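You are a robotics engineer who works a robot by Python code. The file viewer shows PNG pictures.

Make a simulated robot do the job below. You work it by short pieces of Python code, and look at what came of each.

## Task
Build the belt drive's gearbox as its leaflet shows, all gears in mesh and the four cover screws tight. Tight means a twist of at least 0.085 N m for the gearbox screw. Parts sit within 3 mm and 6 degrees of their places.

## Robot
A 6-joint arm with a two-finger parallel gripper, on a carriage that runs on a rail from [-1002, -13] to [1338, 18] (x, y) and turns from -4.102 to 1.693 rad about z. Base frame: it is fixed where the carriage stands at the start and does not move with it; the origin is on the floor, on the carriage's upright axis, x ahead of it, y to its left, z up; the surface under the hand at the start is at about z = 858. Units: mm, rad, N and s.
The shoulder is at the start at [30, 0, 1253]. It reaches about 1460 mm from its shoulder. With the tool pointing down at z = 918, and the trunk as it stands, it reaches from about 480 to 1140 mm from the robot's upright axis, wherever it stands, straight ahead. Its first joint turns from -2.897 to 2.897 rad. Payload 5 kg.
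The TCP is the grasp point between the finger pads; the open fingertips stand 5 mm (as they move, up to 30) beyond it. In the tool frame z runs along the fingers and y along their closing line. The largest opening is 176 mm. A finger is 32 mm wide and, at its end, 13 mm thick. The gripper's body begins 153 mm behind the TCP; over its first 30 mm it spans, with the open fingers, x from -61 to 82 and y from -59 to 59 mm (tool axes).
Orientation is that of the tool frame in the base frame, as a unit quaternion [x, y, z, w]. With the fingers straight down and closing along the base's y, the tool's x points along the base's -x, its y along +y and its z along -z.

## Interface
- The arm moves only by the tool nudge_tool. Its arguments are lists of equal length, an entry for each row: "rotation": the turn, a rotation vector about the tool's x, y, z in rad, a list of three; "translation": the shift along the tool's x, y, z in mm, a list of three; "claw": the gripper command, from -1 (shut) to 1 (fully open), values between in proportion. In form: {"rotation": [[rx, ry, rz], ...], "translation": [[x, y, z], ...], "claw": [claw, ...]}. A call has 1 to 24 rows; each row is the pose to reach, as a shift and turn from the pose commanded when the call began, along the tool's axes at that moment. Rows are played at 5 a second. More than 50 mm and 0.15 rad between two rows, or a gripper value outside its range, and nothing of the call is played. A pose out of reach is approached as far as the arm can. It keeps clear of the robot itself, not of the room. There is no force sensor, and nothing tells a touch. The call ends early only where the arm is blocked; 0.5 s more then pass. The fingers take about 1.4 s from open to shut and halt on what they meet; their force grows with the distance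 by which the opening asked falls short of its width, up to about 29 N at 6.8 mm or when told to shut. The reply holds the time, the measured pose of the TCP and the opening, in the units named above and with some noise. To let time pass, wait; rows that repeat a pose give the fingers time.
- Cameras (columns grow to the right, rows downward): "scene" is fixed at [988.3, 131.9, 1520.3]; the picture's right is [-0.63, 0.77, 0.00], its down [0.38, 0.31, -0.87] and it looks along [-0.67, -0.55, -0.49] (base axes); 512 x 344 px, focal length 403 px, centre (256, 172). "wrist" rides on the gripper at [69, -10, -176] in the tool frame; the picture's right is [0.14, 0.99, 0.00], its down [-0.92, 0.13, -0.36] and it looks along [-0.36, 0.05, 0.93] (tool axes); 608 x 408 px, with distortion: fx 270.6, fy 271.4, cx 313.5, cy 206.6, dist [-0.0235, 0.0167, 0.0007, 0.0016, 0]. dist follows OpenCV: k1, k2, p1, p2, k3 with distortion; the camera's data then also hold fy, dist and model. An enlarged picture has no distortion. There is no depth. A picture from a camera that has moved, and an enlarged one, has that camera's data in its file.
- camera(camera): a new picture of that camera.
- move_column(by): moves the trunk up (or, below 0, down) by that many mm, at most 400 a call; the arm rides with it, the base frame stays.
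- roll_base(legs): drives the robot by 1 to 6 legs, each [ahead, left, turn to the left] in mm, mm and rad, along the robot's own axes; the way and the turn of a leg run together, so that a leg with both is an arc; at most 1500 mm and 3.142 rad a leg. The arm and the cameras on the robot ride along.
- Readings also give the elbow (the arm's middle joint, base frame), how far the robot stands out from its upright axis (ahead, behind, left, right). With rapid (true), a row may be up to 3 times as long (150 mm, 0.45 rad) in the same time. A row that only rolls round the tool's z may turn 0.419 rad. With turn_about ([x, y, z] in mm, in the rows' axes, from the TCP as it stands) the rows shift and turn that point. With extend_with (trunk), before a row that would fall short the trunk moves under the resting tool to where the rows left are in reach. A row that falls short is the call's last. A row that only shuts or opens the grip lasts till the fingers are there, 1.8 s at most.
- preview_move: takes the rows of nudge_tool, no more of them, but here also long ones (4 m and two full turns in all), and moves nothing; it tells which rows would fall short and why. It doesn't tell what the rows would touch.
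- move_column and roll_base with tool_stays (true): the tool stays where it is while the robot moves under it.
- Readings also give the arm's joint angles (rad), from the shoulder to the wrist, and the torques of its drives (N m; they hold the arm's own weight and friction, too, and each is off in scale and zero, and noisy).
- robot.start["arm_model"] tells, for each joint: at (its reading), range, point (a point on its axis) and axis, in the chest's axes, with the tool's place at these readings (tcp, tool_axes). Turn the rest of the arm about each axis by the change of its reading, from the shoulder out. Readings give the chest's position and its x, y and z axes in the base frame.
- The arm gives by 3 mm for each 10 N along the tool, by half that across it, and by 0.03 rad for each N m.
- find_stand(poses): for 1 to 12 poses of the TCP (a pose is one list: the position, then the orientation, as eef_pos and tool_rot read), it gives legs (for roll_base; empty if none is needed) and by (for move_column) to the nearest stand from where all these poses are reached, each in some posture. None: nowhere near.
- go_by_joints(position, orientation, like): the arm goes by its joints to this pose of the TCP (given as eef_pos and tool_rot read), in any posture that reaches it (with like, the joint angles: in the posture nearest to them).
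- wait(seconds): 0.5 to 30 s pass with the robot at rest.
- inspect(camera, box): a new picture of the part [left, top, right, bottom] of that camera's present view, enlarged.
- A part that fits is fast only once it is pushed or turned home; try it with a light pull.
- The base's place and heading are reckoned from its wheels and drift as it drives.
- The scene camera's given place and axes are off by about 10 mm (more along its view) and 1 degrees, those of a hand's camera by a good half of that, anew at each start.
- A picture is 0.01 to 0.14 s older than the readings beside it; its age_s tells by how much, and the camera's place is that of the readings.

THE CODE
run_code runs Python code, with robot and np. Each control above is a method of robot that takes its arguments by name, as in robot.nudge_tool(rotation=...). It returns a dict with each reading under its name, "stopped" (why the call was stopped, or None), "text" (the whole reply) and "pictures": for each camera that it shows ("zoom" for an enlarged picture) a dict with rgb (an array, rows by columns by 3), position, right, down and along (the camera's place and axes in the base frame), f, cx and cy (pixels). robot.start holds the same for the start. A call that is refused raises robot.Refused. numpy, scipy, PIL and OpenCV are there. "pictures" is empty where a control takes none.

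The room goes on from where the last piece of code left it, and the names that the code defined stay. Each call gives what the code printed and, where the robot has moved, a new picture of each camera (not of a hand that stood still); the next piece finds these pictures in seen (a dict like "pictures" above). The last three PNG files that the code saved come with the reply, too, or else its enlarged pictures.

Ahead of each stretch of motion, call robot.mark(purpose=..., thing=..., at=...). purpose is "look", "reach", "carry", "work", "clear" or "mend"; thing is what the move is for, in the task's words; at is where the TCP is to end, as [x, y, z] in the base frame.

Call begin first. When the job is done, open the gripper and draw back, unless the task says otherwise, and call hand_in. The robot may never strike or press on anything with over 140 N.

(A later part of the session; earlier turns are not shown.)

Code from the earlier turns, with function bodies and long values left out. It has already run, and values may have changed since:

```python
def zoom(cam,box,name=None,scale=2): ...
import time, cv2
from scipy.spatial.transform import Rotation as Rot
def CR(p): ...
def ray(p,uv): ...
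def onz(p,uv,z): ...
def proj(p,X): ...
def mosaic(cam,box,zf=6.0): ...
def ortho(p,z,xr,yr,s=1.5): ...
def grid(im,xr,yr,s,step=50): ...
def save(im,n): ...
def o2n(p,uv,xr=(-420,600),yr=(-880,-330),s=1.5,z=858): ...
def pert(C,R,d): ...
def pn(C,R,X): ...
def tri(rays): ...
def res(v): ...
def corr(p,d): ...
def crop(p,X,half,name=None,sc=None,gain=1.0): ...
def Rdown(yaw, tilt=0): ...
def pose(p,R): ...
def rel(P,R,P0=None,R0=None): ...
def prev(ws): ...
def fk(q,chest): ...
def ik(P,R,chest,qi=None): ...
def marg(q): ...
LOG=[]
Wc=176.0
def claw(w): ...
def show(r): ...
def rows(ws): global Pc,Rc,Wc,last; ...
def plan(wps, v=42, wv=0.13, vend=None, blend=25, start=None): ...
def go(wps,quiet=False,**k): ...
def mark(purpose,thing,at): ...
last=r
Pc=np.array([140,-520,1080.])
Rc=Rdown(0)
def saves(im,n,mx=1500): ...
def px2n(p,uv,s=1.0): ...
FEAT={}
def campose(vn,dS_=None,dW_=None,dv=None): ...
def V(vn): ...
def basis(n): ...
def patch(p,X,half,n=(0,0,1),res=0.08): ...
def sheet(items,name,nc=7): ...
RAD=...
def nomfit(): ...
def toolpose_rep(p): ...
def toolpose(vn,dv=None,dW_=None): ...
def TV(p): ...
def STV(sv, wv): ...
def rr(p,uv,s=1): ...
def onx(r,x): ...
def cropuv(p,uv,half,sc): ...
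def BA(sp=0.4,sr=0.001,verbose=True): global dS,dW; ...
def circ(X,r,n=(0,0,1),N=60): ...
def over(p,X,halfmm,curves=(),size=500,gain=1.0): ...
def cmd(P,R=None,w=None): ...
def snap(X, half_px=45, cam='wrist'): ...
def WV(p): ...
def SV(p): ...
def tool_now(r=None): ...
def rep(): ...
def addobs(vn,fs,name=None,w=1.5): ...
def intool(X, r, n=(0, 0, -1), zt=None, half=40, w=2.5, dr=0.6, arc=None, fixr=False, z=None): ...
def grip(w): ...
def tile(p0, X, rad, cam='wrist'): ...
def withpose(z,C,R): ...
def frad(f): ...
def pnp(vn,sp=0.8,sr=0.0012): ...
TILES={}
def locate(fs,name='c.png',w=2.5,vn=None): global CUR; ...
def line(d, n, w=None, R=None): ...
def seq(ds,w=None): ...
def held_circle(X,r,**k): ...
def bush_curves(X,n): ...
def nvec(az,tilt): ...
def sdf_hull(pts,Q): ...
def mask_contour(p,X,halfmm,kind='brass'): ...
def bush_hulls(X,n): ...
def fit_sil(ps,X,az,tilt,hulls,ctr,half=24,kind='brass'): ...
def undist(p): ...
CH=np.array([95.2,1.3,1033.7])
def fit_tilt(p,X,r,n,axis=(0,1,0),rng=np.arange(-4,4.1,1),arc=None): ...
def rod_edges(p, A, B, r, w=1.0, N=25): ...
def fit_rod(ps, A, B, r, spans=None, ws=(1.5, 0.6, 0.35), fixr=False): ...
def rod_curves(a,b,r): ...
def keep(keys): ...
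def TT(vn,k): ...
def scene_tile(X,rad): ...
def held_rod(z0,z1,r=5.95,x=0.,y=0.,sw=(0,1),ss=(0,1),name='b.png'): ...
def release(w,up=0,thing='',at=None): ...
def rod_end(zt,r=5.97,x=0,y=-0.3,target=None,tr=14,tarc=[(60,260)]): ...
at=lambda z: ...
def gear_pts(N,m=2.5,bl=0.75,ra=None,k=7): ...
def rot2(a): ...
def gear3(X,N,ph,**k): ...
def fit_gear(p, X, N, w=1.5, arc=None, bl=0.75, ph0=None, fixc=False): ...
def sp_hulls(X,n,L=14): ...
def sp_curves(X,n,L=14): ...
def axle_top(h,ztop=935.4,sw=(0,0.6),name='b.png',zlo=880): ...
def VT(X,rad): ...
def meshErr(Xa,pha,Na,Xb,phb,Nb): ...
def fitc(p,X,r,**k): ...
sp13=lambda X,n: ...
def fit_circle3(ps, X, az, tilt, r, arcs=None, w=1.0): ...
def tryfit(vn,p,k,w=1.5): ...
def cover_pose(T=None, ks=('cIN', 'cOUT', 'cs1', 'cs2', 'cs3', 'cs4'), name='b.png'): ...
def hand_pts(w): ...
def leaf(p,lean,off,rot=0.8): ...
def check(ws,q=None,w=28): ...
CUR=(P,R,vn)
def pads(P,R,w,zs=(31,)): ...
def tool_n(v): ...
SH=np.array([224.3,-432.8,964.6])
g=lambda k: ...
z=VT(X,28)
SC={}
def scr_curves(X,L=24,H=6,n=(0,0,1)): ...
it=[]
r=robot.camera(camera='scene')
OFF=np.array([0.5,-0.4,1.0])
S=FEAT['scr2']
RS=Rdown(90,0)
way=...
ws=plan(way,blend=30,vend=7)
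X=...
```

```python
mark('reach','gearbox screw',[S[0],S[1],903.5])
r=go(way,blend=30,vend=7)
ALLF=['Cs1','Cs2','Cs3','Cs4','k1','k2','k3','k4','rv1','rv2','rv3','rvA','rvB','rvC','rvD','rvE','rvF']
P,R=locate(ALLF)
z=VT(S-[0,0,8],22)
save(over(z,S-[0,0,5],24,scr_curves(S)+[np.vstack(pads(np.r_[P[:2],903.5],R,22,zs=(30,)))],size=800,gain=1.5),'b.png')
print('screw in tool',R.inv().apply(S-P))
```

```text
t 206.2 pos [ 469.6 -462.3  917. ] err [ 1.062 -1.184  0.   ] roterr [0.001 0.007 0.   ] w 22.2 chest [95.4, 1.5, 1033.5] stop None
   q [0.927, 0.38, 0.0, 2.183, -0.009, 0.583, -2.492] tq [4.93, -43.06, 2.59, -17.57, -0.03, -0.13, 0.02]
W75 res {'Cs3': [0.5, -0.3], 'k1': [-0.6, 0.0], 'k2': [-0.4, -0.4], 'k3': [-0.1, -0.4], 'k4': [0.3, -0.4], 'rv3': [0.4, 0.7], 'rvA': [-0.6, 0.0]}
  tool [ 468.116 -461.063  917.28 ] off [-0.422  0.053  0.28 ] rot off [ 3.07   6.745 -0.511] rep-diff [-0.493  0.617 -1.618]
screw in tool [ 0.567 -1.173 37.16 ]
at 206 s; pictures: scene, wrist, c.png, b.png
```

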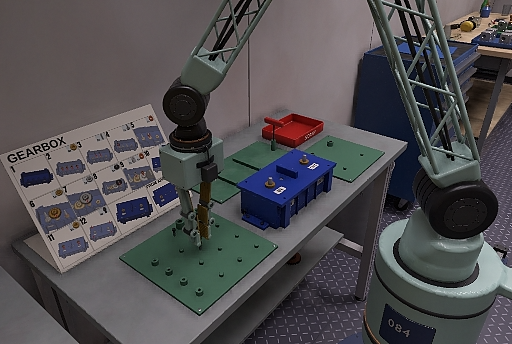

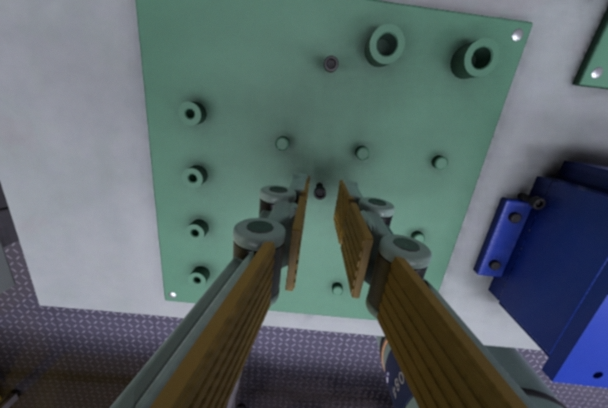

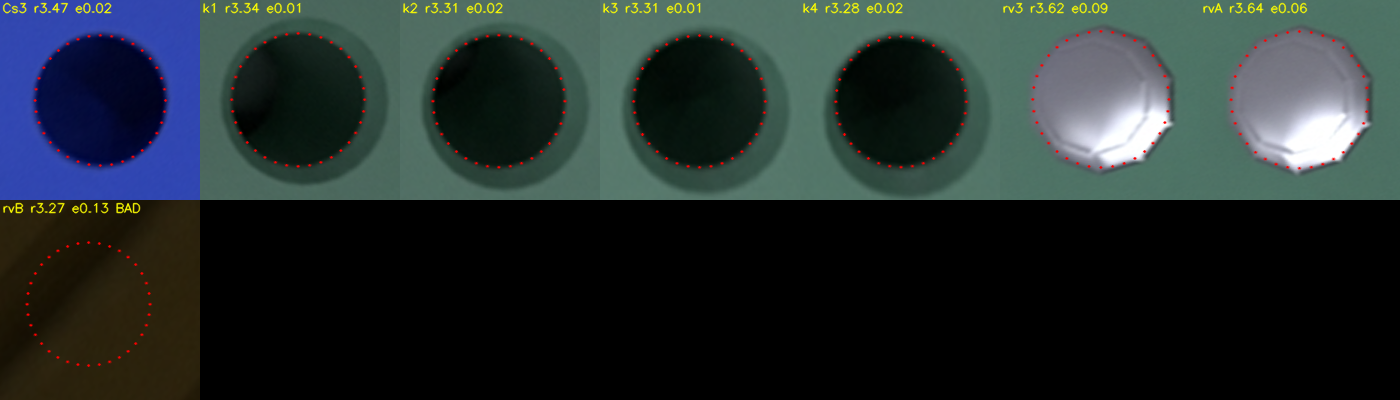

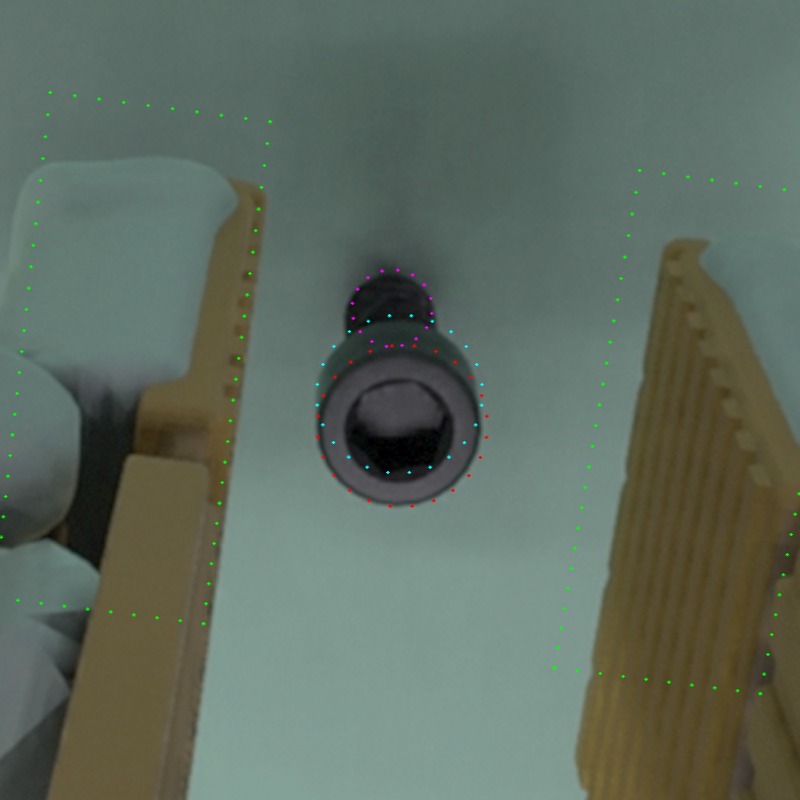

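```python
def head_fit(z,X,w=1.5,span=95):
    # top rim of a screw head (far half), its height taken as known
    d=X-z['position'];a=np.degrees(np.arctan2(d[1],d[0]))
    f=fitc(z,X-[0,0,0.45],4.95,w=w,dr=0.2,arc=[(a-span,a+span)],fixr=True)
    f=fitc(z,f['X'],4.95,w=0.5,dr=0.2,arc=[(a-span,a+span)],fixr=True)
    return f['X']+[0,0,0.45],f
S1,f=head_fit(z,S);print(S1,f['rms'],f['ok'])
d=np.r_[(S1-P)[:2]*0.6,902.4-P[2]-0.6];print(d)
r=rows(seq([d*[0.7,0.7,0.3],d*[1,1,0.7],d*[1,1,0.92],d],w=18));show(r)
PLF=['Cs3','k1','k2','k3','k4','rv3','rvA','rvB','rvF']
P,R=locate(PLF,name=None)
z=VT(S-[0,0,8],22);S1,f=head_fit(z,S1)
save(over(z,S-[0,0,5],20,scr_curves(S1),size=800,gain=1.5),'b.png')
print('screw',S1,'in tool',R.inv().apply(S1-P))
```

```text
[ 469.209 -461.35   880.111] 0.07045478958341439 1.0
[  0.656  -0.172 -15.48 ]
t 207.4 pos [ 470.8 -461.4  903.8] err [ 1.607 -0.112  2.28 ] roterr [0.003 0.006 0.   ] w 18.1 chest [95.4, 1.4, 1033.5] stop None
   q [0.925, 0.403, 0.0, 2.19, -0.01, 0.553, -2.489] tq [4.92, -44.58, 2.93, -17.25, -0.02, -0.17, 0.05]
W76 res {'k1': [-0.0, -0.5], 'k2': [0.0, -0.4], 'k3': [-0.1, 0.1], 'k4': [0.1, 0.3], 'rvA': [-0.0, 0.2]}
  tool [ 470.046 -461.145  901.919] off [0.853 0.144 0.399] rot off [ 2.354  7.745 -0.607] rep-diff [-0.712  0.085  0.309]
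screw [ 469.355 -461.299  880.111] in tool [ 0.206  0.522 21.811]
at 207 s; pictures: scene, wrist, b.png
```

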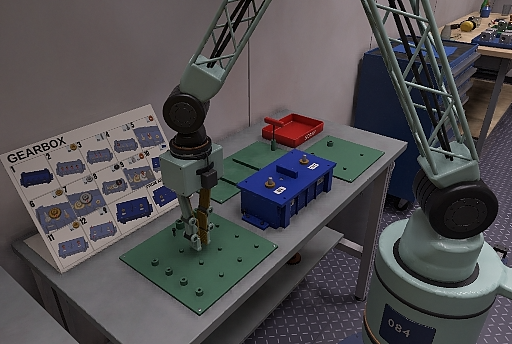

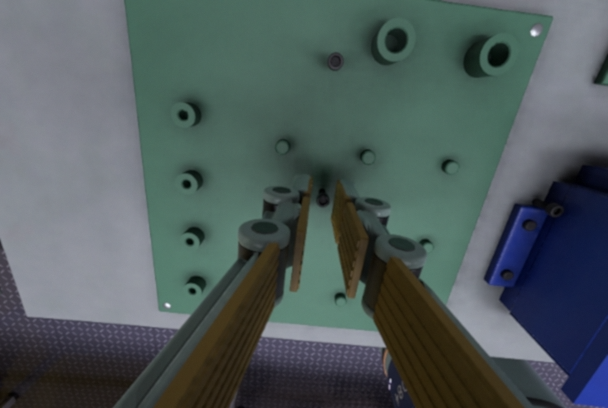

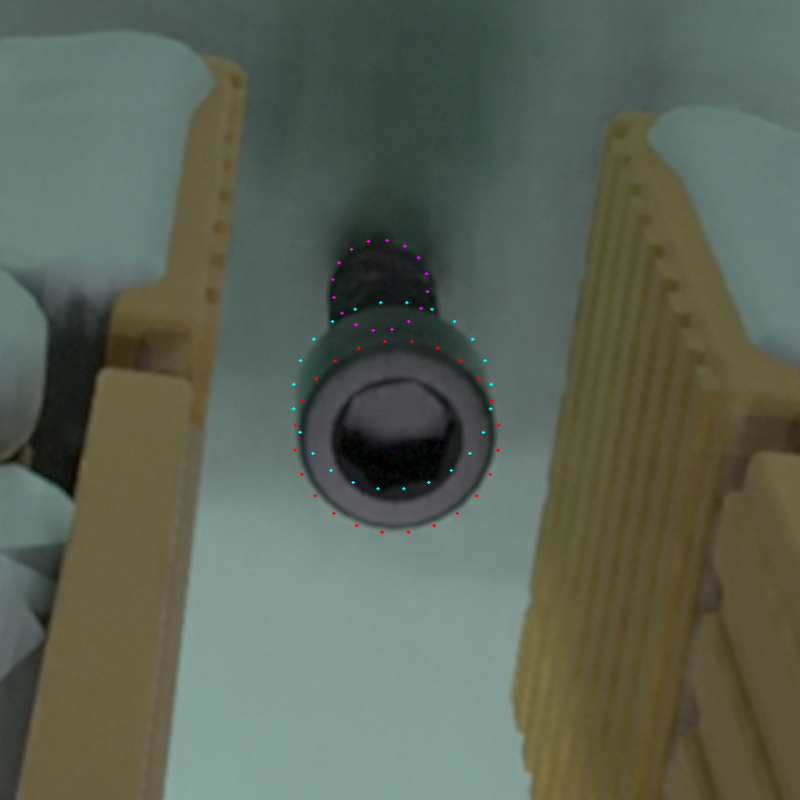

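```python
r=grip(0);show(r)
P,R=locate(PLF,name=None)
z=VT(S-[0,0,8],22)
save(over(z,S-[0,0,5],20,scr_curves(S1),size=800,gain=1.8),'b.png')
zs=scene_tile(S-[0,0,5],22);save(over(zs,S-[0,0,5],30,scr_curves(S1),size=800,gain=1.5),'a.png')
print('screw',S1,'in tool',R.inv().apply(S1-P))
```

```text
grip 9.6 t 208.1
t 208.1 pos [ 470.8 -461.5  903.8] err [ 1.607 -0.212  2.28 ] roterr [0.003 0.006 0.   ] w 9.6 chest [95.4, 1.4, 1033.5] stop None
   q [0.925, 0.403, 0.0, 2.192, -0.01, 0.552, -2.491] tq [4.94, -44.8, 2.82, -17.23, 0.09, -0.12, 0.03]
W77 res {'k1': [-0.1, -0.5], 'k2': [-0.0, -0.4], 'k3': [-0.0, 0.1], 'k4': [0.1, 0.3], 'rvA': [-0.0, 0.2]}
  tool [ 470.14  -461.254  901.958] off [0.946 0.034 0.438] rot off [ 2.152  7.582 -0.568] rep-diff [-0.775  0.069  0.157]
screw [ 469.355 -461.299  880.111] in tool [ 0.092  0.619 21.852]
at 208 s; pictures: scene, wrist, b.png, a.png
```

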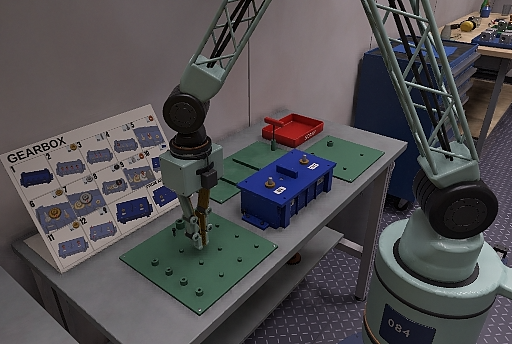

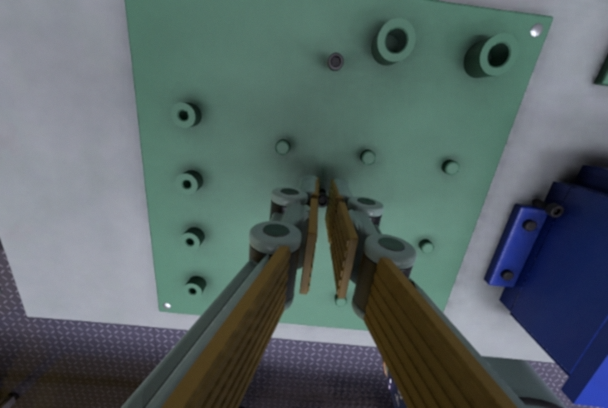

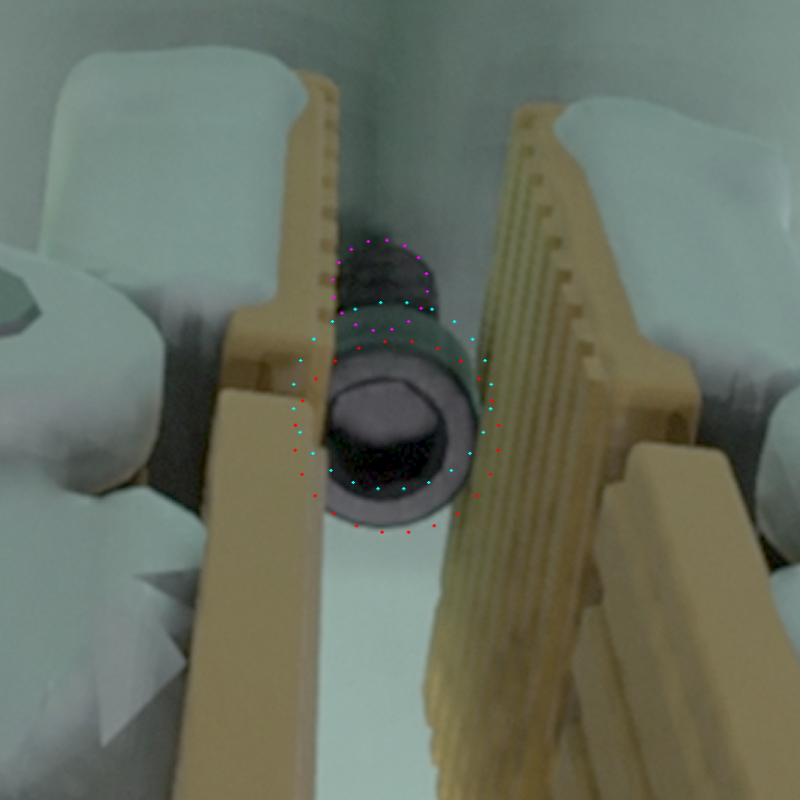

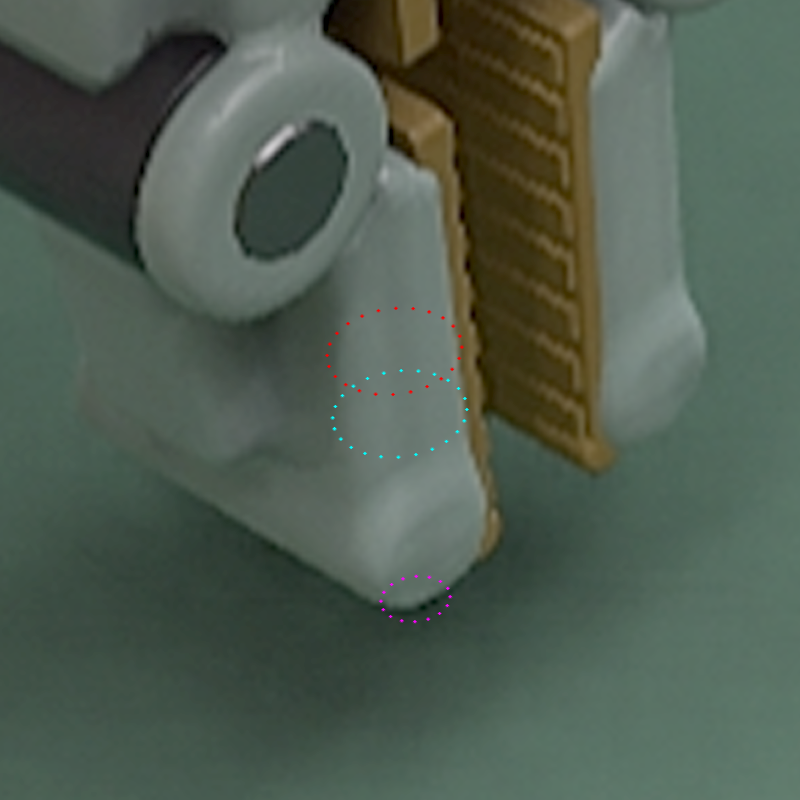

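```python
H=FEAT['Cs1']*[1,1,0]*0.5+FEAT['l1']*[1,1,0]*0.5+[0,0,937.45];print(H)
RH=Rdown(91,0);OFF=np.array([0.3,-0.6,0.8])
way=[(Pc+[0,0,45],Rc,0),cmd([320,-487,1003],RH,0),cmd([H[0],H[1],1003],RH,0),cmd([H[0],H[1],988],RH,0)]
check(plan(way,vend=6),w=10)
mark('carry','gearbox screw',[H[0],H[1],973])
r=go(way,vend=6)
ALLF=['Cs2','Cs3','Cs4','k1','k2','k3','k4','rv1','rv2','rv3','rvA','rvB','rvC','rvD','rvE','rvF']
P,R=locate(ALLF+['Cs1','CA1',('bB',[(150,390)])])
z=VT(H+[0,0,12],22)
Xs=np.array([0.1,0,21.85]);T=P+R.apply(Xs)
save(over(z,H+[0,0,12],20,scr_curves(T,n=-R.apply([0,0,1]))+[circ(FEAT['Cs1'],3.5)],size=800,gain=1.8),'b.png')
zs=scene_tile(H+[0,0,10],22);save(over(zs,H+[0,0,10],24,scr_curves(T,n=-R.apply([0,0,1]))+[circ(FEAT['Cs1'],3.5)],size=800,gain=1.5),'a.png')
print('tip',P+R.apply(Xs+[0,0,24]))
```

```text
[ 248.826 -498.183  937.45 ]
rows 10 joint margin 0.085 max step 0.07 end [ 1.328  0.217  0.     2.247 -0.     0.678 -2.917] lowest [891, 917, 933, 947, 961, 970, 971, 971, 964, 956]
t 210.6 pos [ 248.8 -498.7  987. ] err [ 0.274 -1.117 -0.2  ] roterr [-0.     0.003  0.004] w 9.6 chest [95.4, 1.5, 1033.5] stop None
   q [1.325, 0.216, 0.0, 2.243, -0.005, 0.681, -2.913] tq [4.69, -33.9, 2.85, -19.57, 0.12, -0.06, 0.03]
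W78 res {'Cs2': [0.6, -0.2], 'Cs3': [0.5, -0.4], 'Cs4': [-0.3, 0.1], 'k2': [-0.0, -0.6], 'k3': [-0.2, -0.4], 'k4': [-0.3, -0.3], 'rv3': [-0.7, -0.0], 'rvA': [-0.0, 1.4]}
  tool [ 248.616 -498.779  988.467] off [ 0.089 -1.196  1.267] rot off [-0.979  3.344  2.65 ] rep-diff [-0.141  1.526 -0.697]
tip [ 248.464 -498.924  942.618]
at 211 s; pictures: scene, wrist, c.png, b.png, a.png
```

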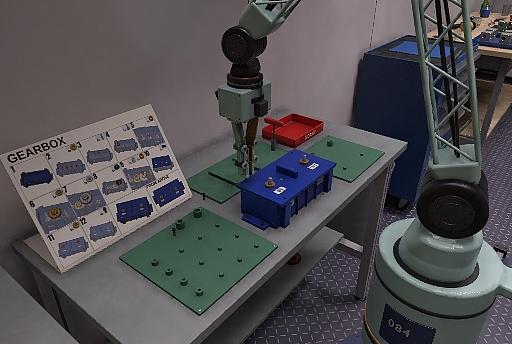

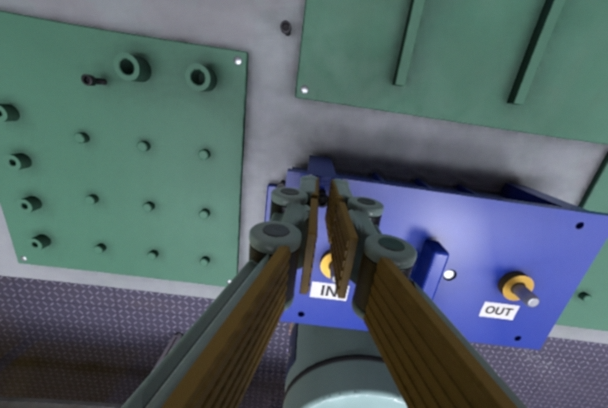

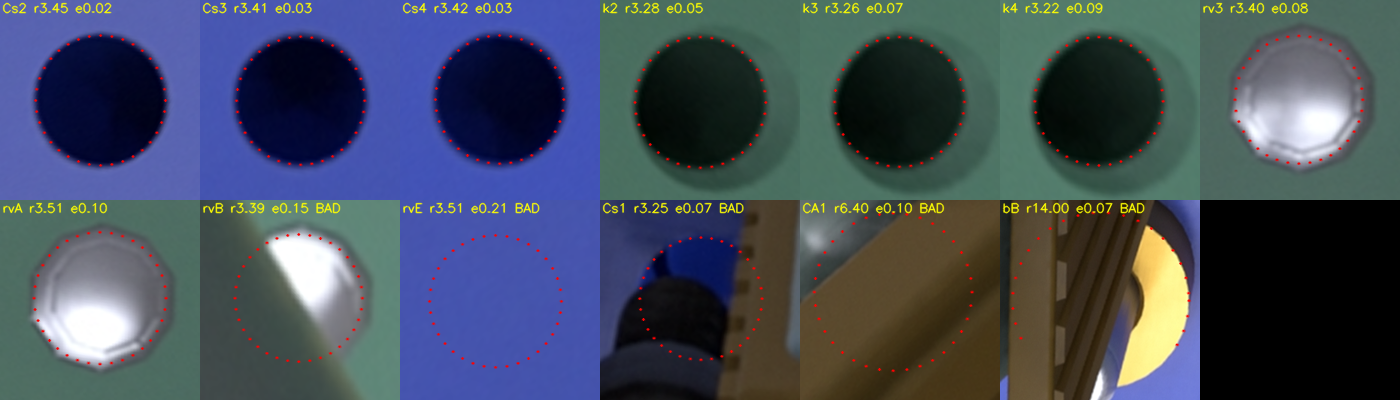

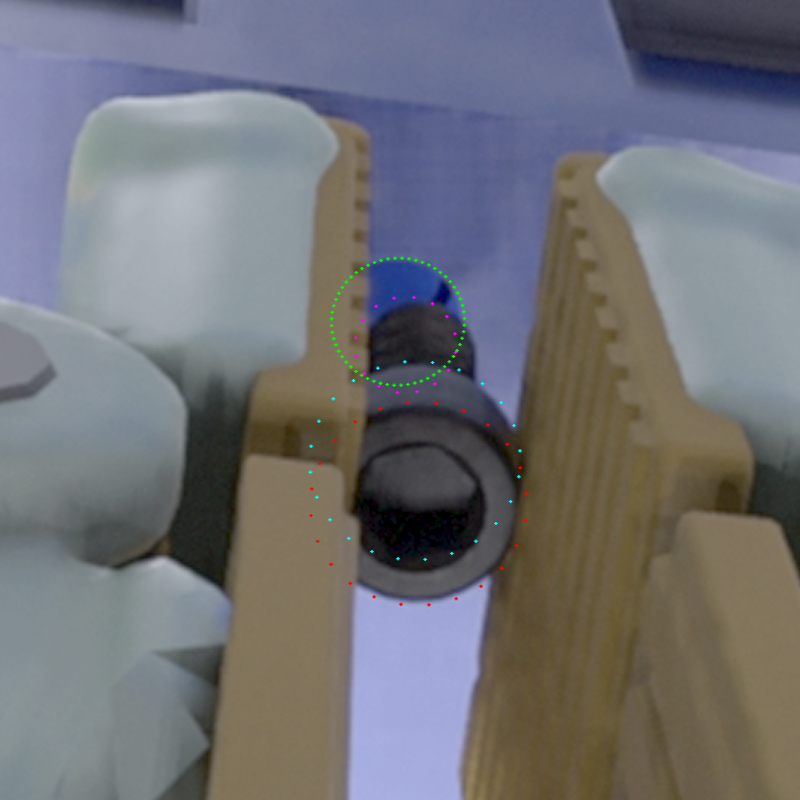

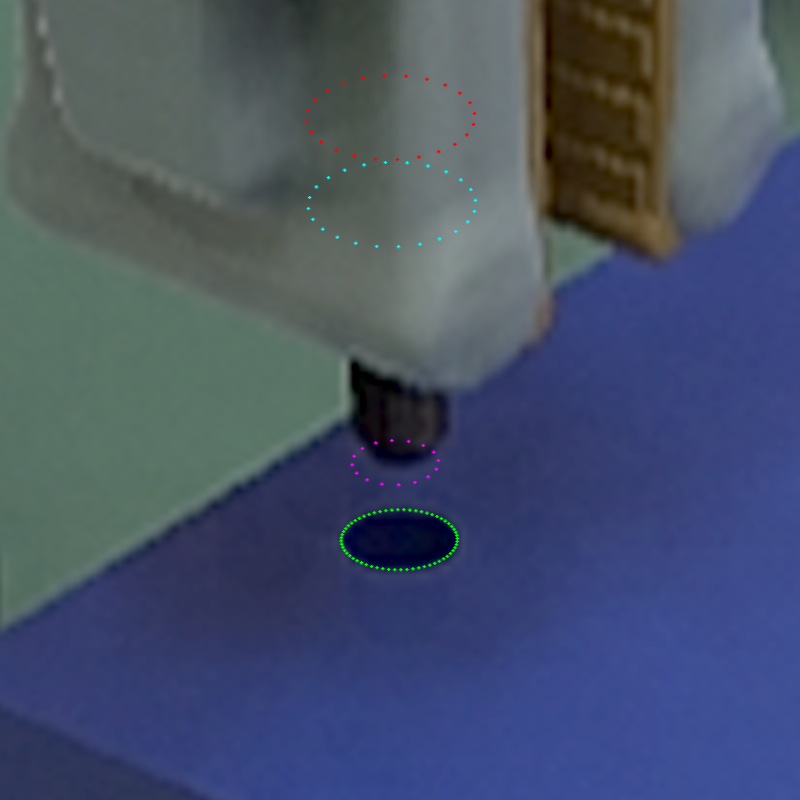

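```python
HF1=['Cs2','Cs3','Cs4','k2','k3','k4','rv3','rvA']
d=np.array([0.5,0.45,0])
r=rows(seq([d*0.8+[0,0,-1.5],d+[0,0,-4],d+[0,0,-6.5],d+[0,0,-9]]));show(r)
P,R=locate(HF1,name=None);print('tip',P+R.apply(Xs+[0,0.4,24]))
if (P-Pc)[2]<2.4:
    r=rows(seq([[0,0,-3],[0,0,-5.5],[0,0,-7.3],[0,0,-8.5]]));show(r)
    P,R=locate(HF1,name=None);print('tip',P+R.apply(Xs+[0,0.4,24]))
z=VT(P+R.apply(Xs),22);zt=TV(z)
save(over(zt,Xs+[0,0,5],20,scr_curves(Xs,n=(0,0,-1)),size=800,gain=1.8),'b.png')
zs=scene_tile(H+[0,0,10],22);save(over(zs,H+[0,0,10],24,scr_curves(P+R.apply(Xs),n=-R.apply([0,0,1]))+[circ(FEAT['Cs1'],3.5)],size=800,gain=1.5),'a.png')
```

```text
t 211.7 pos [ 250.5 -497.8  979.4] err [ 1.474 -0.667  1.2  ] roterr [-0.001  0.001  0.004] w 9.6 chest [95.4, 1.3, 1033.5] stop None
   q [1.323, 0.227, 0.0, 2.255, -0.002, 0.66, -2.915] tq [5.98, -35.31, 3.11, -19.22, 0.18, -0.13, -0.01]
W79 res {'Cs2': [0.6, -0.2], 'Cs3': [0.4, -1.0], 'Cs4': [-0.1, 0.3], 'k3': [-0.3, -0.9], 'k4': [-0.4, -0.8], 'rv3': [-0.8, 0.4], 'rvA': [-0.0, 0.7]}
  tool [ 249.228 -497.7    979.583] off [ 0.202 -0.567  1.383] rot off [-0.588  1.443  2.587] rep-diff [-0.58   1.088 -0.227]
tip [ 248.764 -497.835  933.734]
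t 212.7 pos [ 250.1 -497.1  970.2] err [1.074 0.033 0.5  ] roterr [-0.     0.003  0.004] w 9.6 chest [95.3, 1.4, 1033.5] stop None
   q [1.321, 0.239, 0.0, 2.264, -0.005, 0.639, -2.911] tq [3.11, -36.03, 2.34, -18.3, 0.62, 0.05, 0.04]
W80 res {'Cs2': [0.2, -0.2], 'Cs3': [1.1, -0.3], 'Cs4': [-0.1, 0.4], 'k3': [-0.1, -0.6], 'k4': [-0.2, -0.5], 'rv3': [-0.9, -0.1], 'rvA': [-0.1, 0.7]}
  tool [ 249.344 -497.536  970.595] off [ 0.318 -0.404  0.895] rot off [-0.116  2.799  2.273] rep-diff [-0.244  0.934  0.626]
tip [ 248.818 -497.65   924.746]
at 213 s; pictures: scene, wrist, b.png, a.png
```

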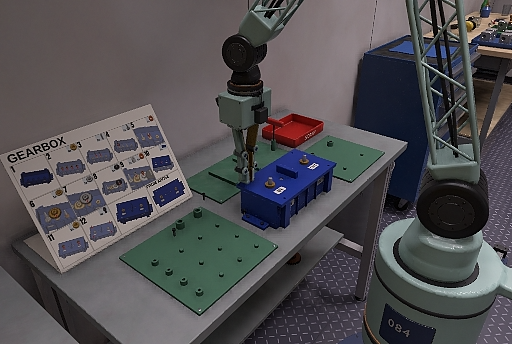

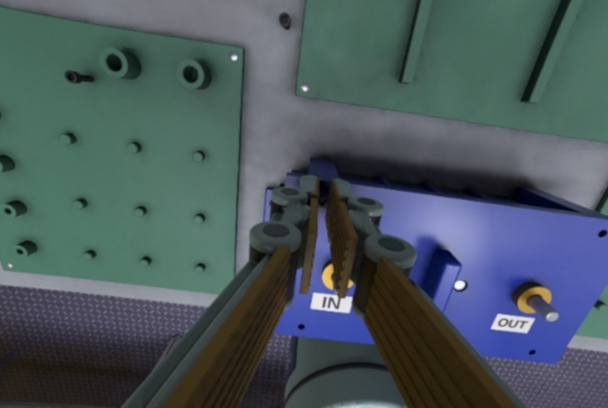

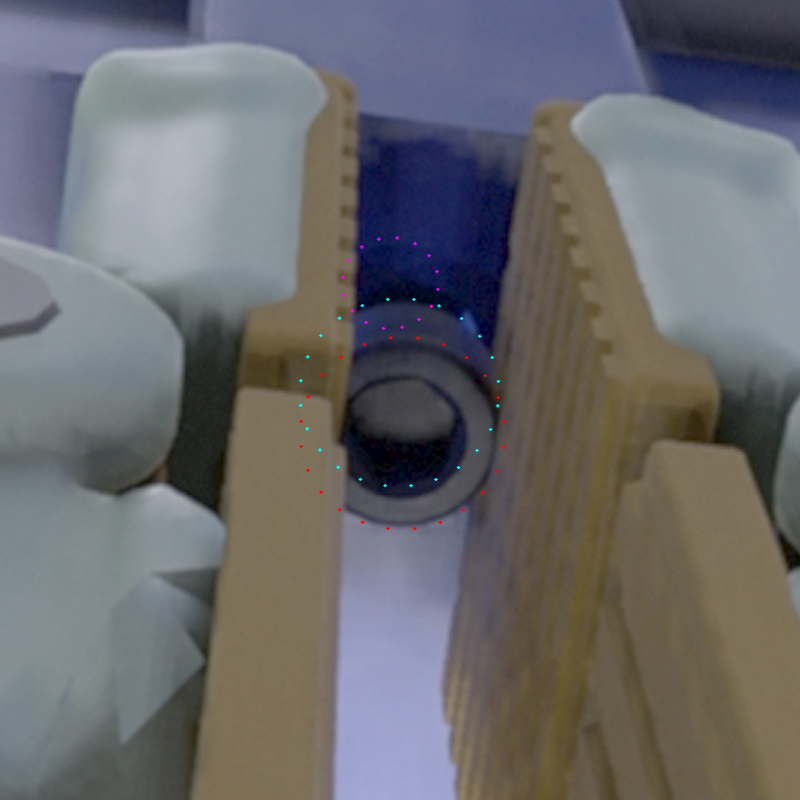

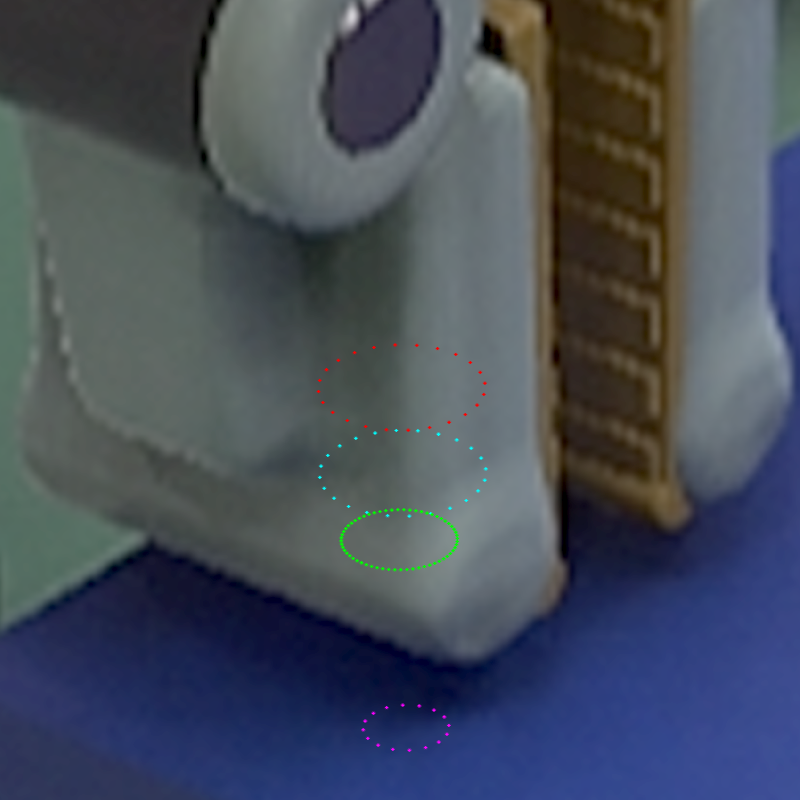

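```python
r=rows(seq([[0,-0.1,-1.1],[0,-0.2,-2.2]]));show(r)
P,R=locate(HF1,name=None);print('tip',P+R.apply(Xs+[0,0.4,24]))
z=VT(P+R.apply(Xs),22);zt=TV(z)
save(over(zt,Xs+[0,0,5],20,scr_curves(Xs,n=(0,0,-1)),size=800,gain=1.8),'b.png')
```

```text
t 213.4 pos [ 250.3 -498.2  968.9] err [ 1.274 -0.867  1.4  ] roterr [-0.003  0.003  0.004] w 9.6 chest [95.3, 1.3, 1033.5] stop None
   q [1.321, 0.239, 0.0, 2.265, -0.005, 0.635, -2.911] tq [3.32, -34.21, 3.26, -17.17, 0.85, 0.01, -0.03]
W81 res {'Cs2': [0.3, 0.4], 'Cs3': [1.2, -0.2], 'Cs4': [-0.3, -0.1], 'k3': [-0.2, -0.4], 'k4': [-0.3, -0.5], 'rv3': [-0.5, -0.4], 'rvA': [-0.2, 0.7]}
  tool [ 249.177 -497.568  969.907] off [ 0.15  -0.235  2.407] rot off [-1.066  3.086  2.37 ] rep-diff [ 0.113  0.024 -0.982]
tip [ 248.637 -497.725  924.059]
at 213 s; pictures: scene, wrist, b.png
```

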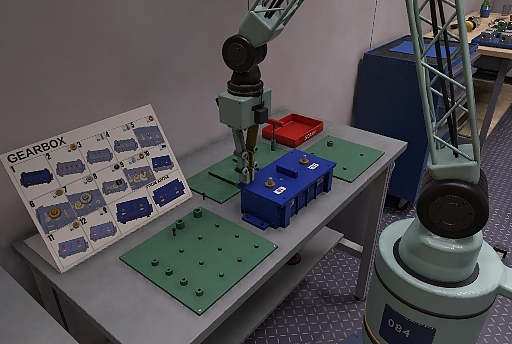

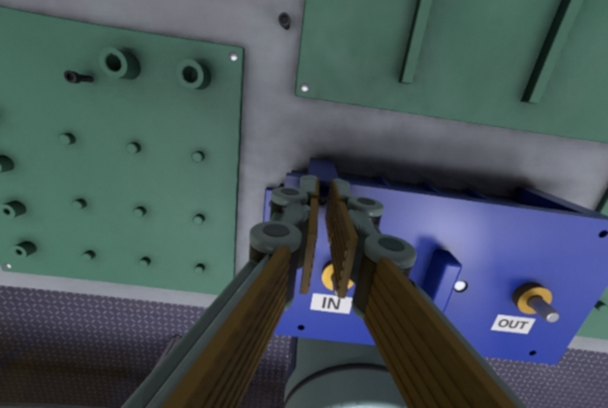

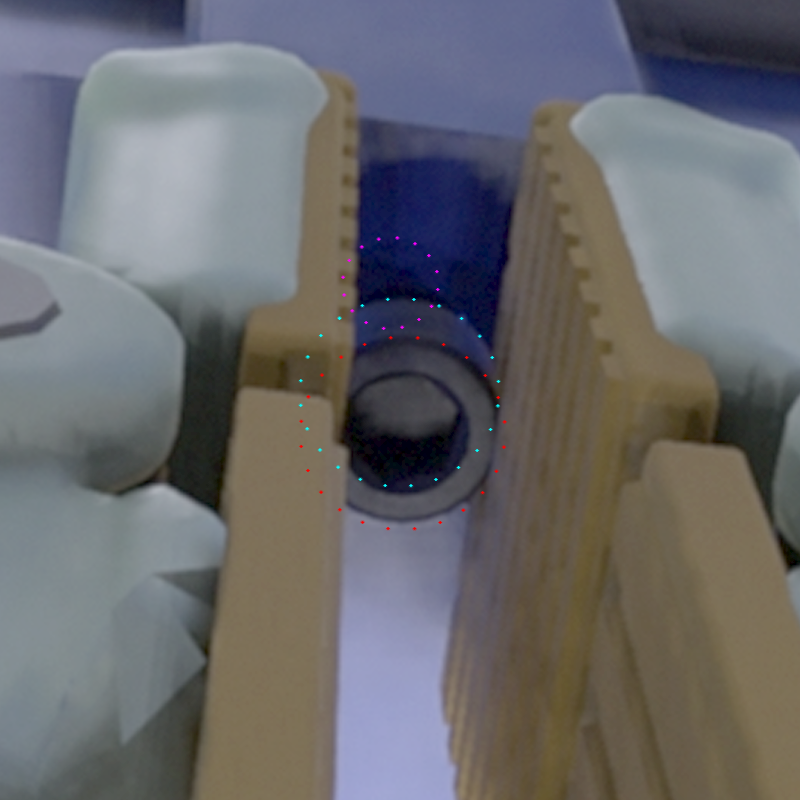

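```python
th=np.linspace(0,5.8,15)[1:]
print(robot.preview_move(rotation=[[0,0,float(a)] for a in th],translation=[[0,0,0]]*14,claw=[-1]*14)['text'])
```

```text
every row is in reach
at 213 s; pictures: scene, wrist
```

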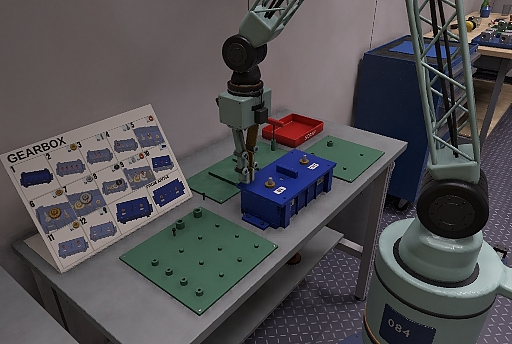

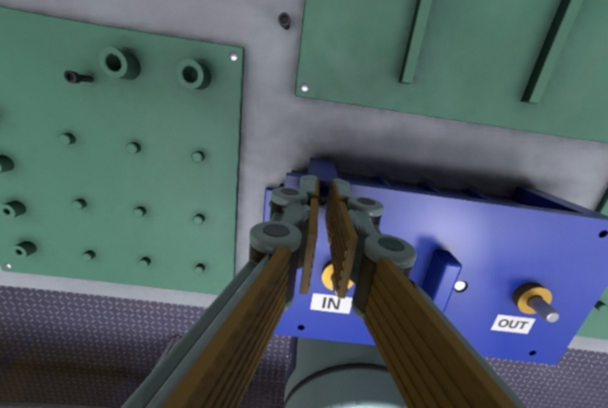

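```python
def play(L):
    # L: list of (roll in rad about the tool's z, shift in the base frame, opening), all from the pose commanded now
    global Pc,Rc,Wc,last
    r=robot.nudge_tool(rotation=[[0.,0.,float(a)] for a,_,_ in L],translation=[[float(x) for x in Rc.inv().apply(np.array(d,float))] for _,d,_ in L],claw=[claw(w) for _,_,w in L])
    Pc=Pc+np.array(L[-1][1],float);Rc=Rc*Rot.from_rotvec([0,0,L[-1][0]]);Wc=L[-1][2];last=r
    LOG.append((Pc.copy(),Rc,Wc,{k:v for k,v in r.items() if k!='pictures'}))
    if r['stopped'] or 'short' in r['text']: print('!!!',r['text'])
    return r
def sweep(a0,a1,d,w,step=0.415):
    n=int(np.ceil(abs(a1-a0)/step));return [(a,d,w) for a in np.linspace(a0,a1,n+1)[1:]]
def headview(Xs,size=400,half=8,z=None):
    # the head's top face seen from straight above, in the tool frame (x up the picture, y to the right)
    if z is None: z=VT(CUR[0]+CUR[1].apply(Xs),12)
    zt=TV(z);g=np.linspace(-half,half,size);Y,X=np.meshgrid(g,-g)
    uv=(proj(zt,np.stack([X+Xs[0],Y+Xs[1],np.full_like(X,Xs[2])],-1))-0.5).astype(np.float32)
    im=cv2.remap(zt['rgb'],uv[...,0],uv[...,1],cv2.INTER_CUBIC);return (255*np.clip(im/130.,0,1)**0.7).astype(np.uint8)
HV=[('start',headview(Xs))]
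mark('work','gearbox screw',P+[0,0,-1])
d=np.array([-0.3,-0.1,0])
r=play([(0.12,d,0)]+sweep(0.12,3.0,d,0));show(r)
ALLF=['Cs2','Cs3','Cs4','k1','k2','k3','k4','rv1','rv2','rv3','rvA','rvB','rvC','rvD','rvE','rvF']
P,R=locate(ALLF);HV.append(('3.0',headview(Xs)));sheet(HV,'b.png')
```

```text
t 215.9 pos [ 249.  -497.6  967.7] err [ 0.274 -0.167  0.2  ] roterr [-0.006  0.002 -0.006] w 9.6 chest [95.3, 1.6, 1033.5] stop None
   q [1.323, 0.239, 0.0, 2.267, -0.005, 0.63, 0.098] tq [4.58, -32.8, 2.91, -18.85, -0.16, -0.07, 0.23]
W82 res {'k1': [-0.4, -0.0], 'rv3': [0.1, 0.4], 'rvB': [0.1, -0.4], 'rvC': [-0.5, 0.2], 'rvF': [0.5, -0.0]}
  tool [ 249.114 -498.056  969.101] off [ 0.387 -0.623  1.601] rot off [-5.576  3.007 -7.038] rep-diff [-1.206 -0.314  0.2  ]
at 216 s; pictures: scene, wrist, c.png, b.png
```

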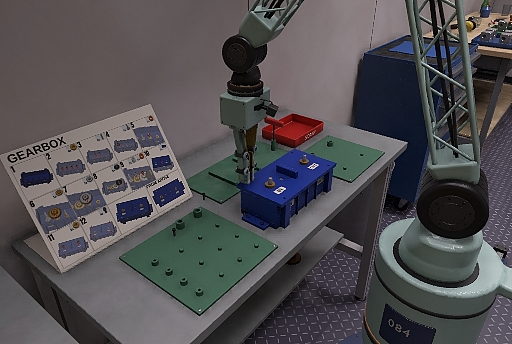

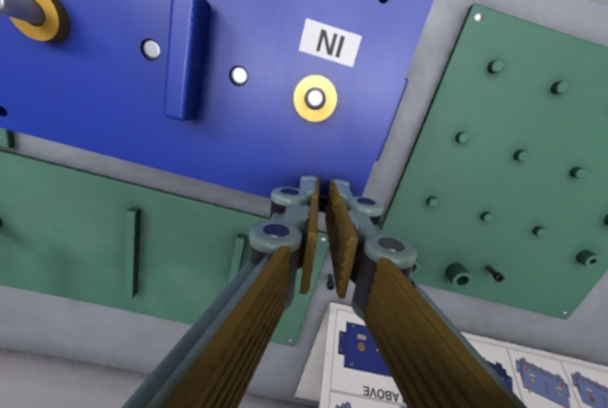

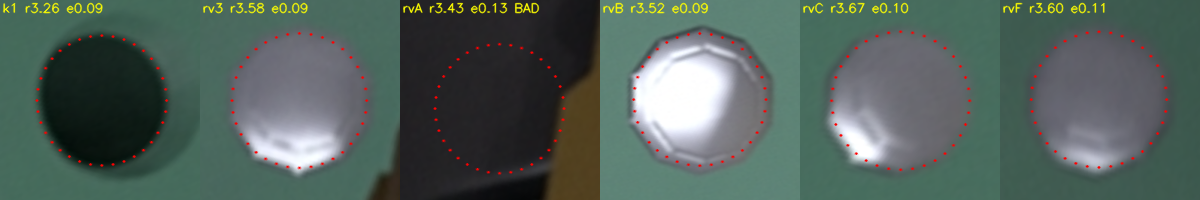

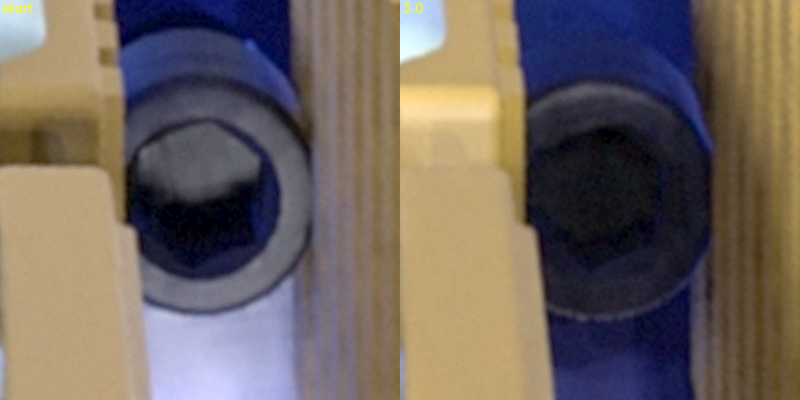

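```python
d=np.array([0,0,-0.6])
r=play([(0.12,d,0)]+sweep(0.12,2.8,d,0));show(r)
ALLF=['Cs2','Cs3','Cs4','CA1','CA2','k1','k2','k3','k4','rv1','rv2','rv3','rvA','rvB','rvC','rvD','rvE','rvF']
P,R=locate(ALLF);HV.append(('5.8',headview(Xs)));sheet(HV,'b.png')
zs=scene_tile(H+[0,0,10],22);save(over(zs,H+[0,0,10],24,scr_curves(P+R.apply(Xs),n=-R.apply([0,0,1]))+[circ(FEAT['Cs1'],3.5)],size=800,gain=1.5),'a.png')
```

```text
t 218.3 pos [ 249.8 -497.   967.5] err [1.074 0.433 0.6  ] roterr [ 0.     0.    -0.002] w 9.6 chest [95.4, 1.3, 1033.5] stop None
   q [1.321, 0.241, 0.0, 2.264, -0.007, 0.635, 2.897] tq [3.75, -34.33, 2.75, -17.06, 0.72, 0.23, -0.12]
W83 res {'Cs2': [1.5, 0.7], 'rv2': [-0.7, 0.7], 'rv3': [0.3, -1.9], 'rvA': [-1.7, 0.4], 'rvB': [1.5, -0.2], 'rvD': [-0.4, -0.6]}
  tool [ 249.053 -497.686  968.723] off [ 0.327 -0.253  1.823] rot off [ 1.041  4.41  -5.154] rep-diff [ 0.802  0.901 -0.068]
at 218 s; pictures: scene, wrist, c.png, b.png, a.png
```

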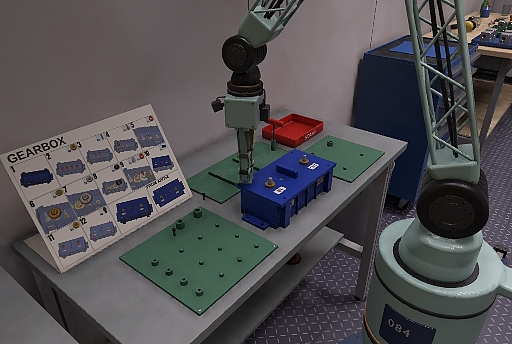

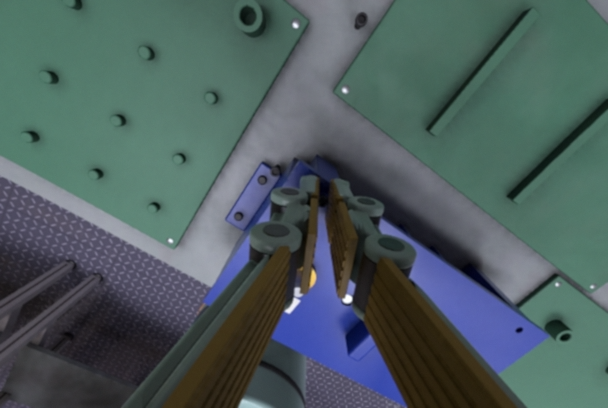

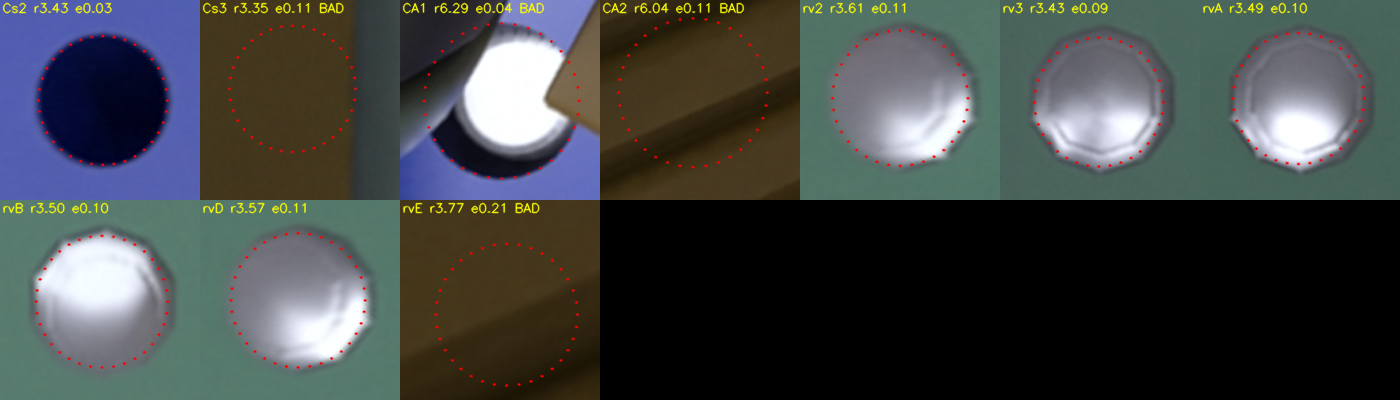

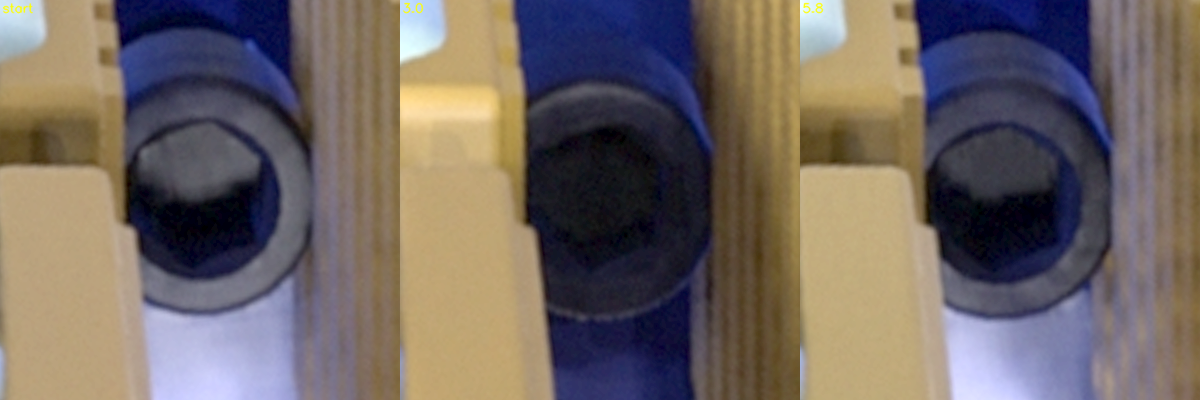

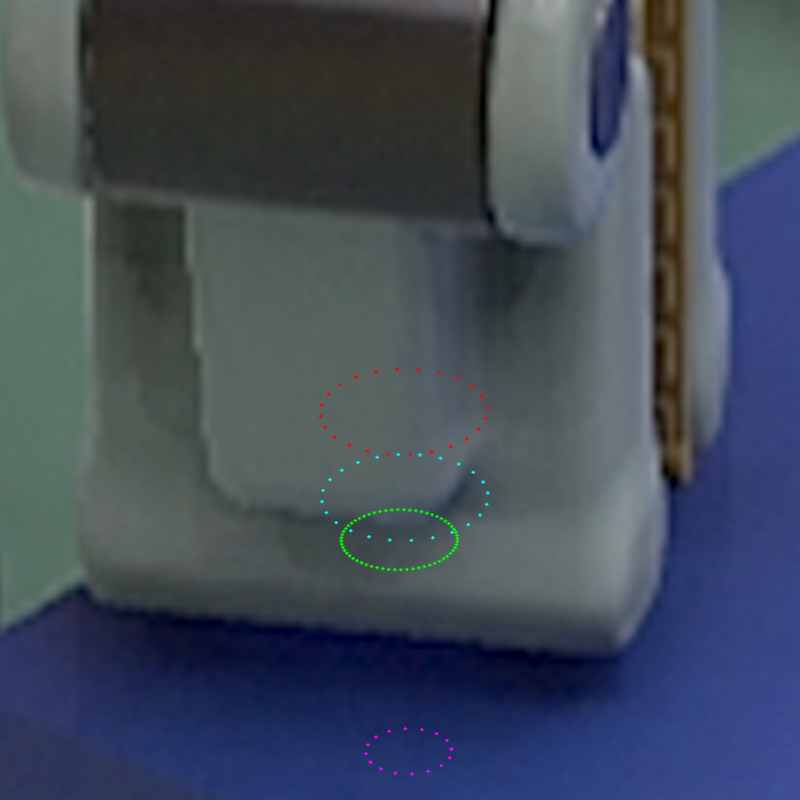

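```python
Z0=np.zeros(3);d=np.array([-0.2,0,0.6])
r=play([(0,Z0,16),(-0.12,d,16)]+sweep(-0.12,-5.8,d,16));show(r)
P,R=locate(HF1,name=None)
Tt=np.r_[FEAT['l1'][:2],946.85];z=VT(Tt,12);T1,f=head_fit(z,Tt);print('head',T1,f['rms'],'in tool',R.inv().apply(T1-P))
HV.append(('open',headview(R.inv().apply(T1-P),z=z)));sheet(HV,'b.png',nc=3)
zs=scene_tile(H+[0,0,5],22);save(over(zs,H+[0,0,5],20,scr_curves(T1)+[circ(FEAT['Cs1'],3.5)],size=800,gain=1.8),'a.png')
```

```text
t 223.2 pos [ 250.3 -497.1  967.6] err [1.774 0.333 0.1  ] roterr [-0.004  0.001  0.002] w 16.4 chest [95.4, 1.4, 1033.5] stop None
   q [1.321, 0.241, 0.0, 2.267, -0.005, 0.632, -2.911] tq [4.71, -36.3, 2.56, -18.59, 0.0, -0.25, -0.09]
W84 res {'Cs3': [1.2, -0.2], 'Cs4': [0.1, 0.2], 'k3': [-0.1, -0.6], 'k4': [-0.0, -0.7], 'rv3': [-0.3, -0.1], 'rvA': [-0.5, 0.4]}
  tool [ 249.594 -497.745  968.723] off [ 1.067 -0.312  1.223] rot off [-2.261  2.773  3.907] rep-diff [-0.423  1.434 -0.014]
head [ 249.062 -497.746  946.85 ] 0.06664347679533786 in tool [-0.059  0.47  21.874]
at 223 s; pictures: scene, wrist, b.png, a.png
```

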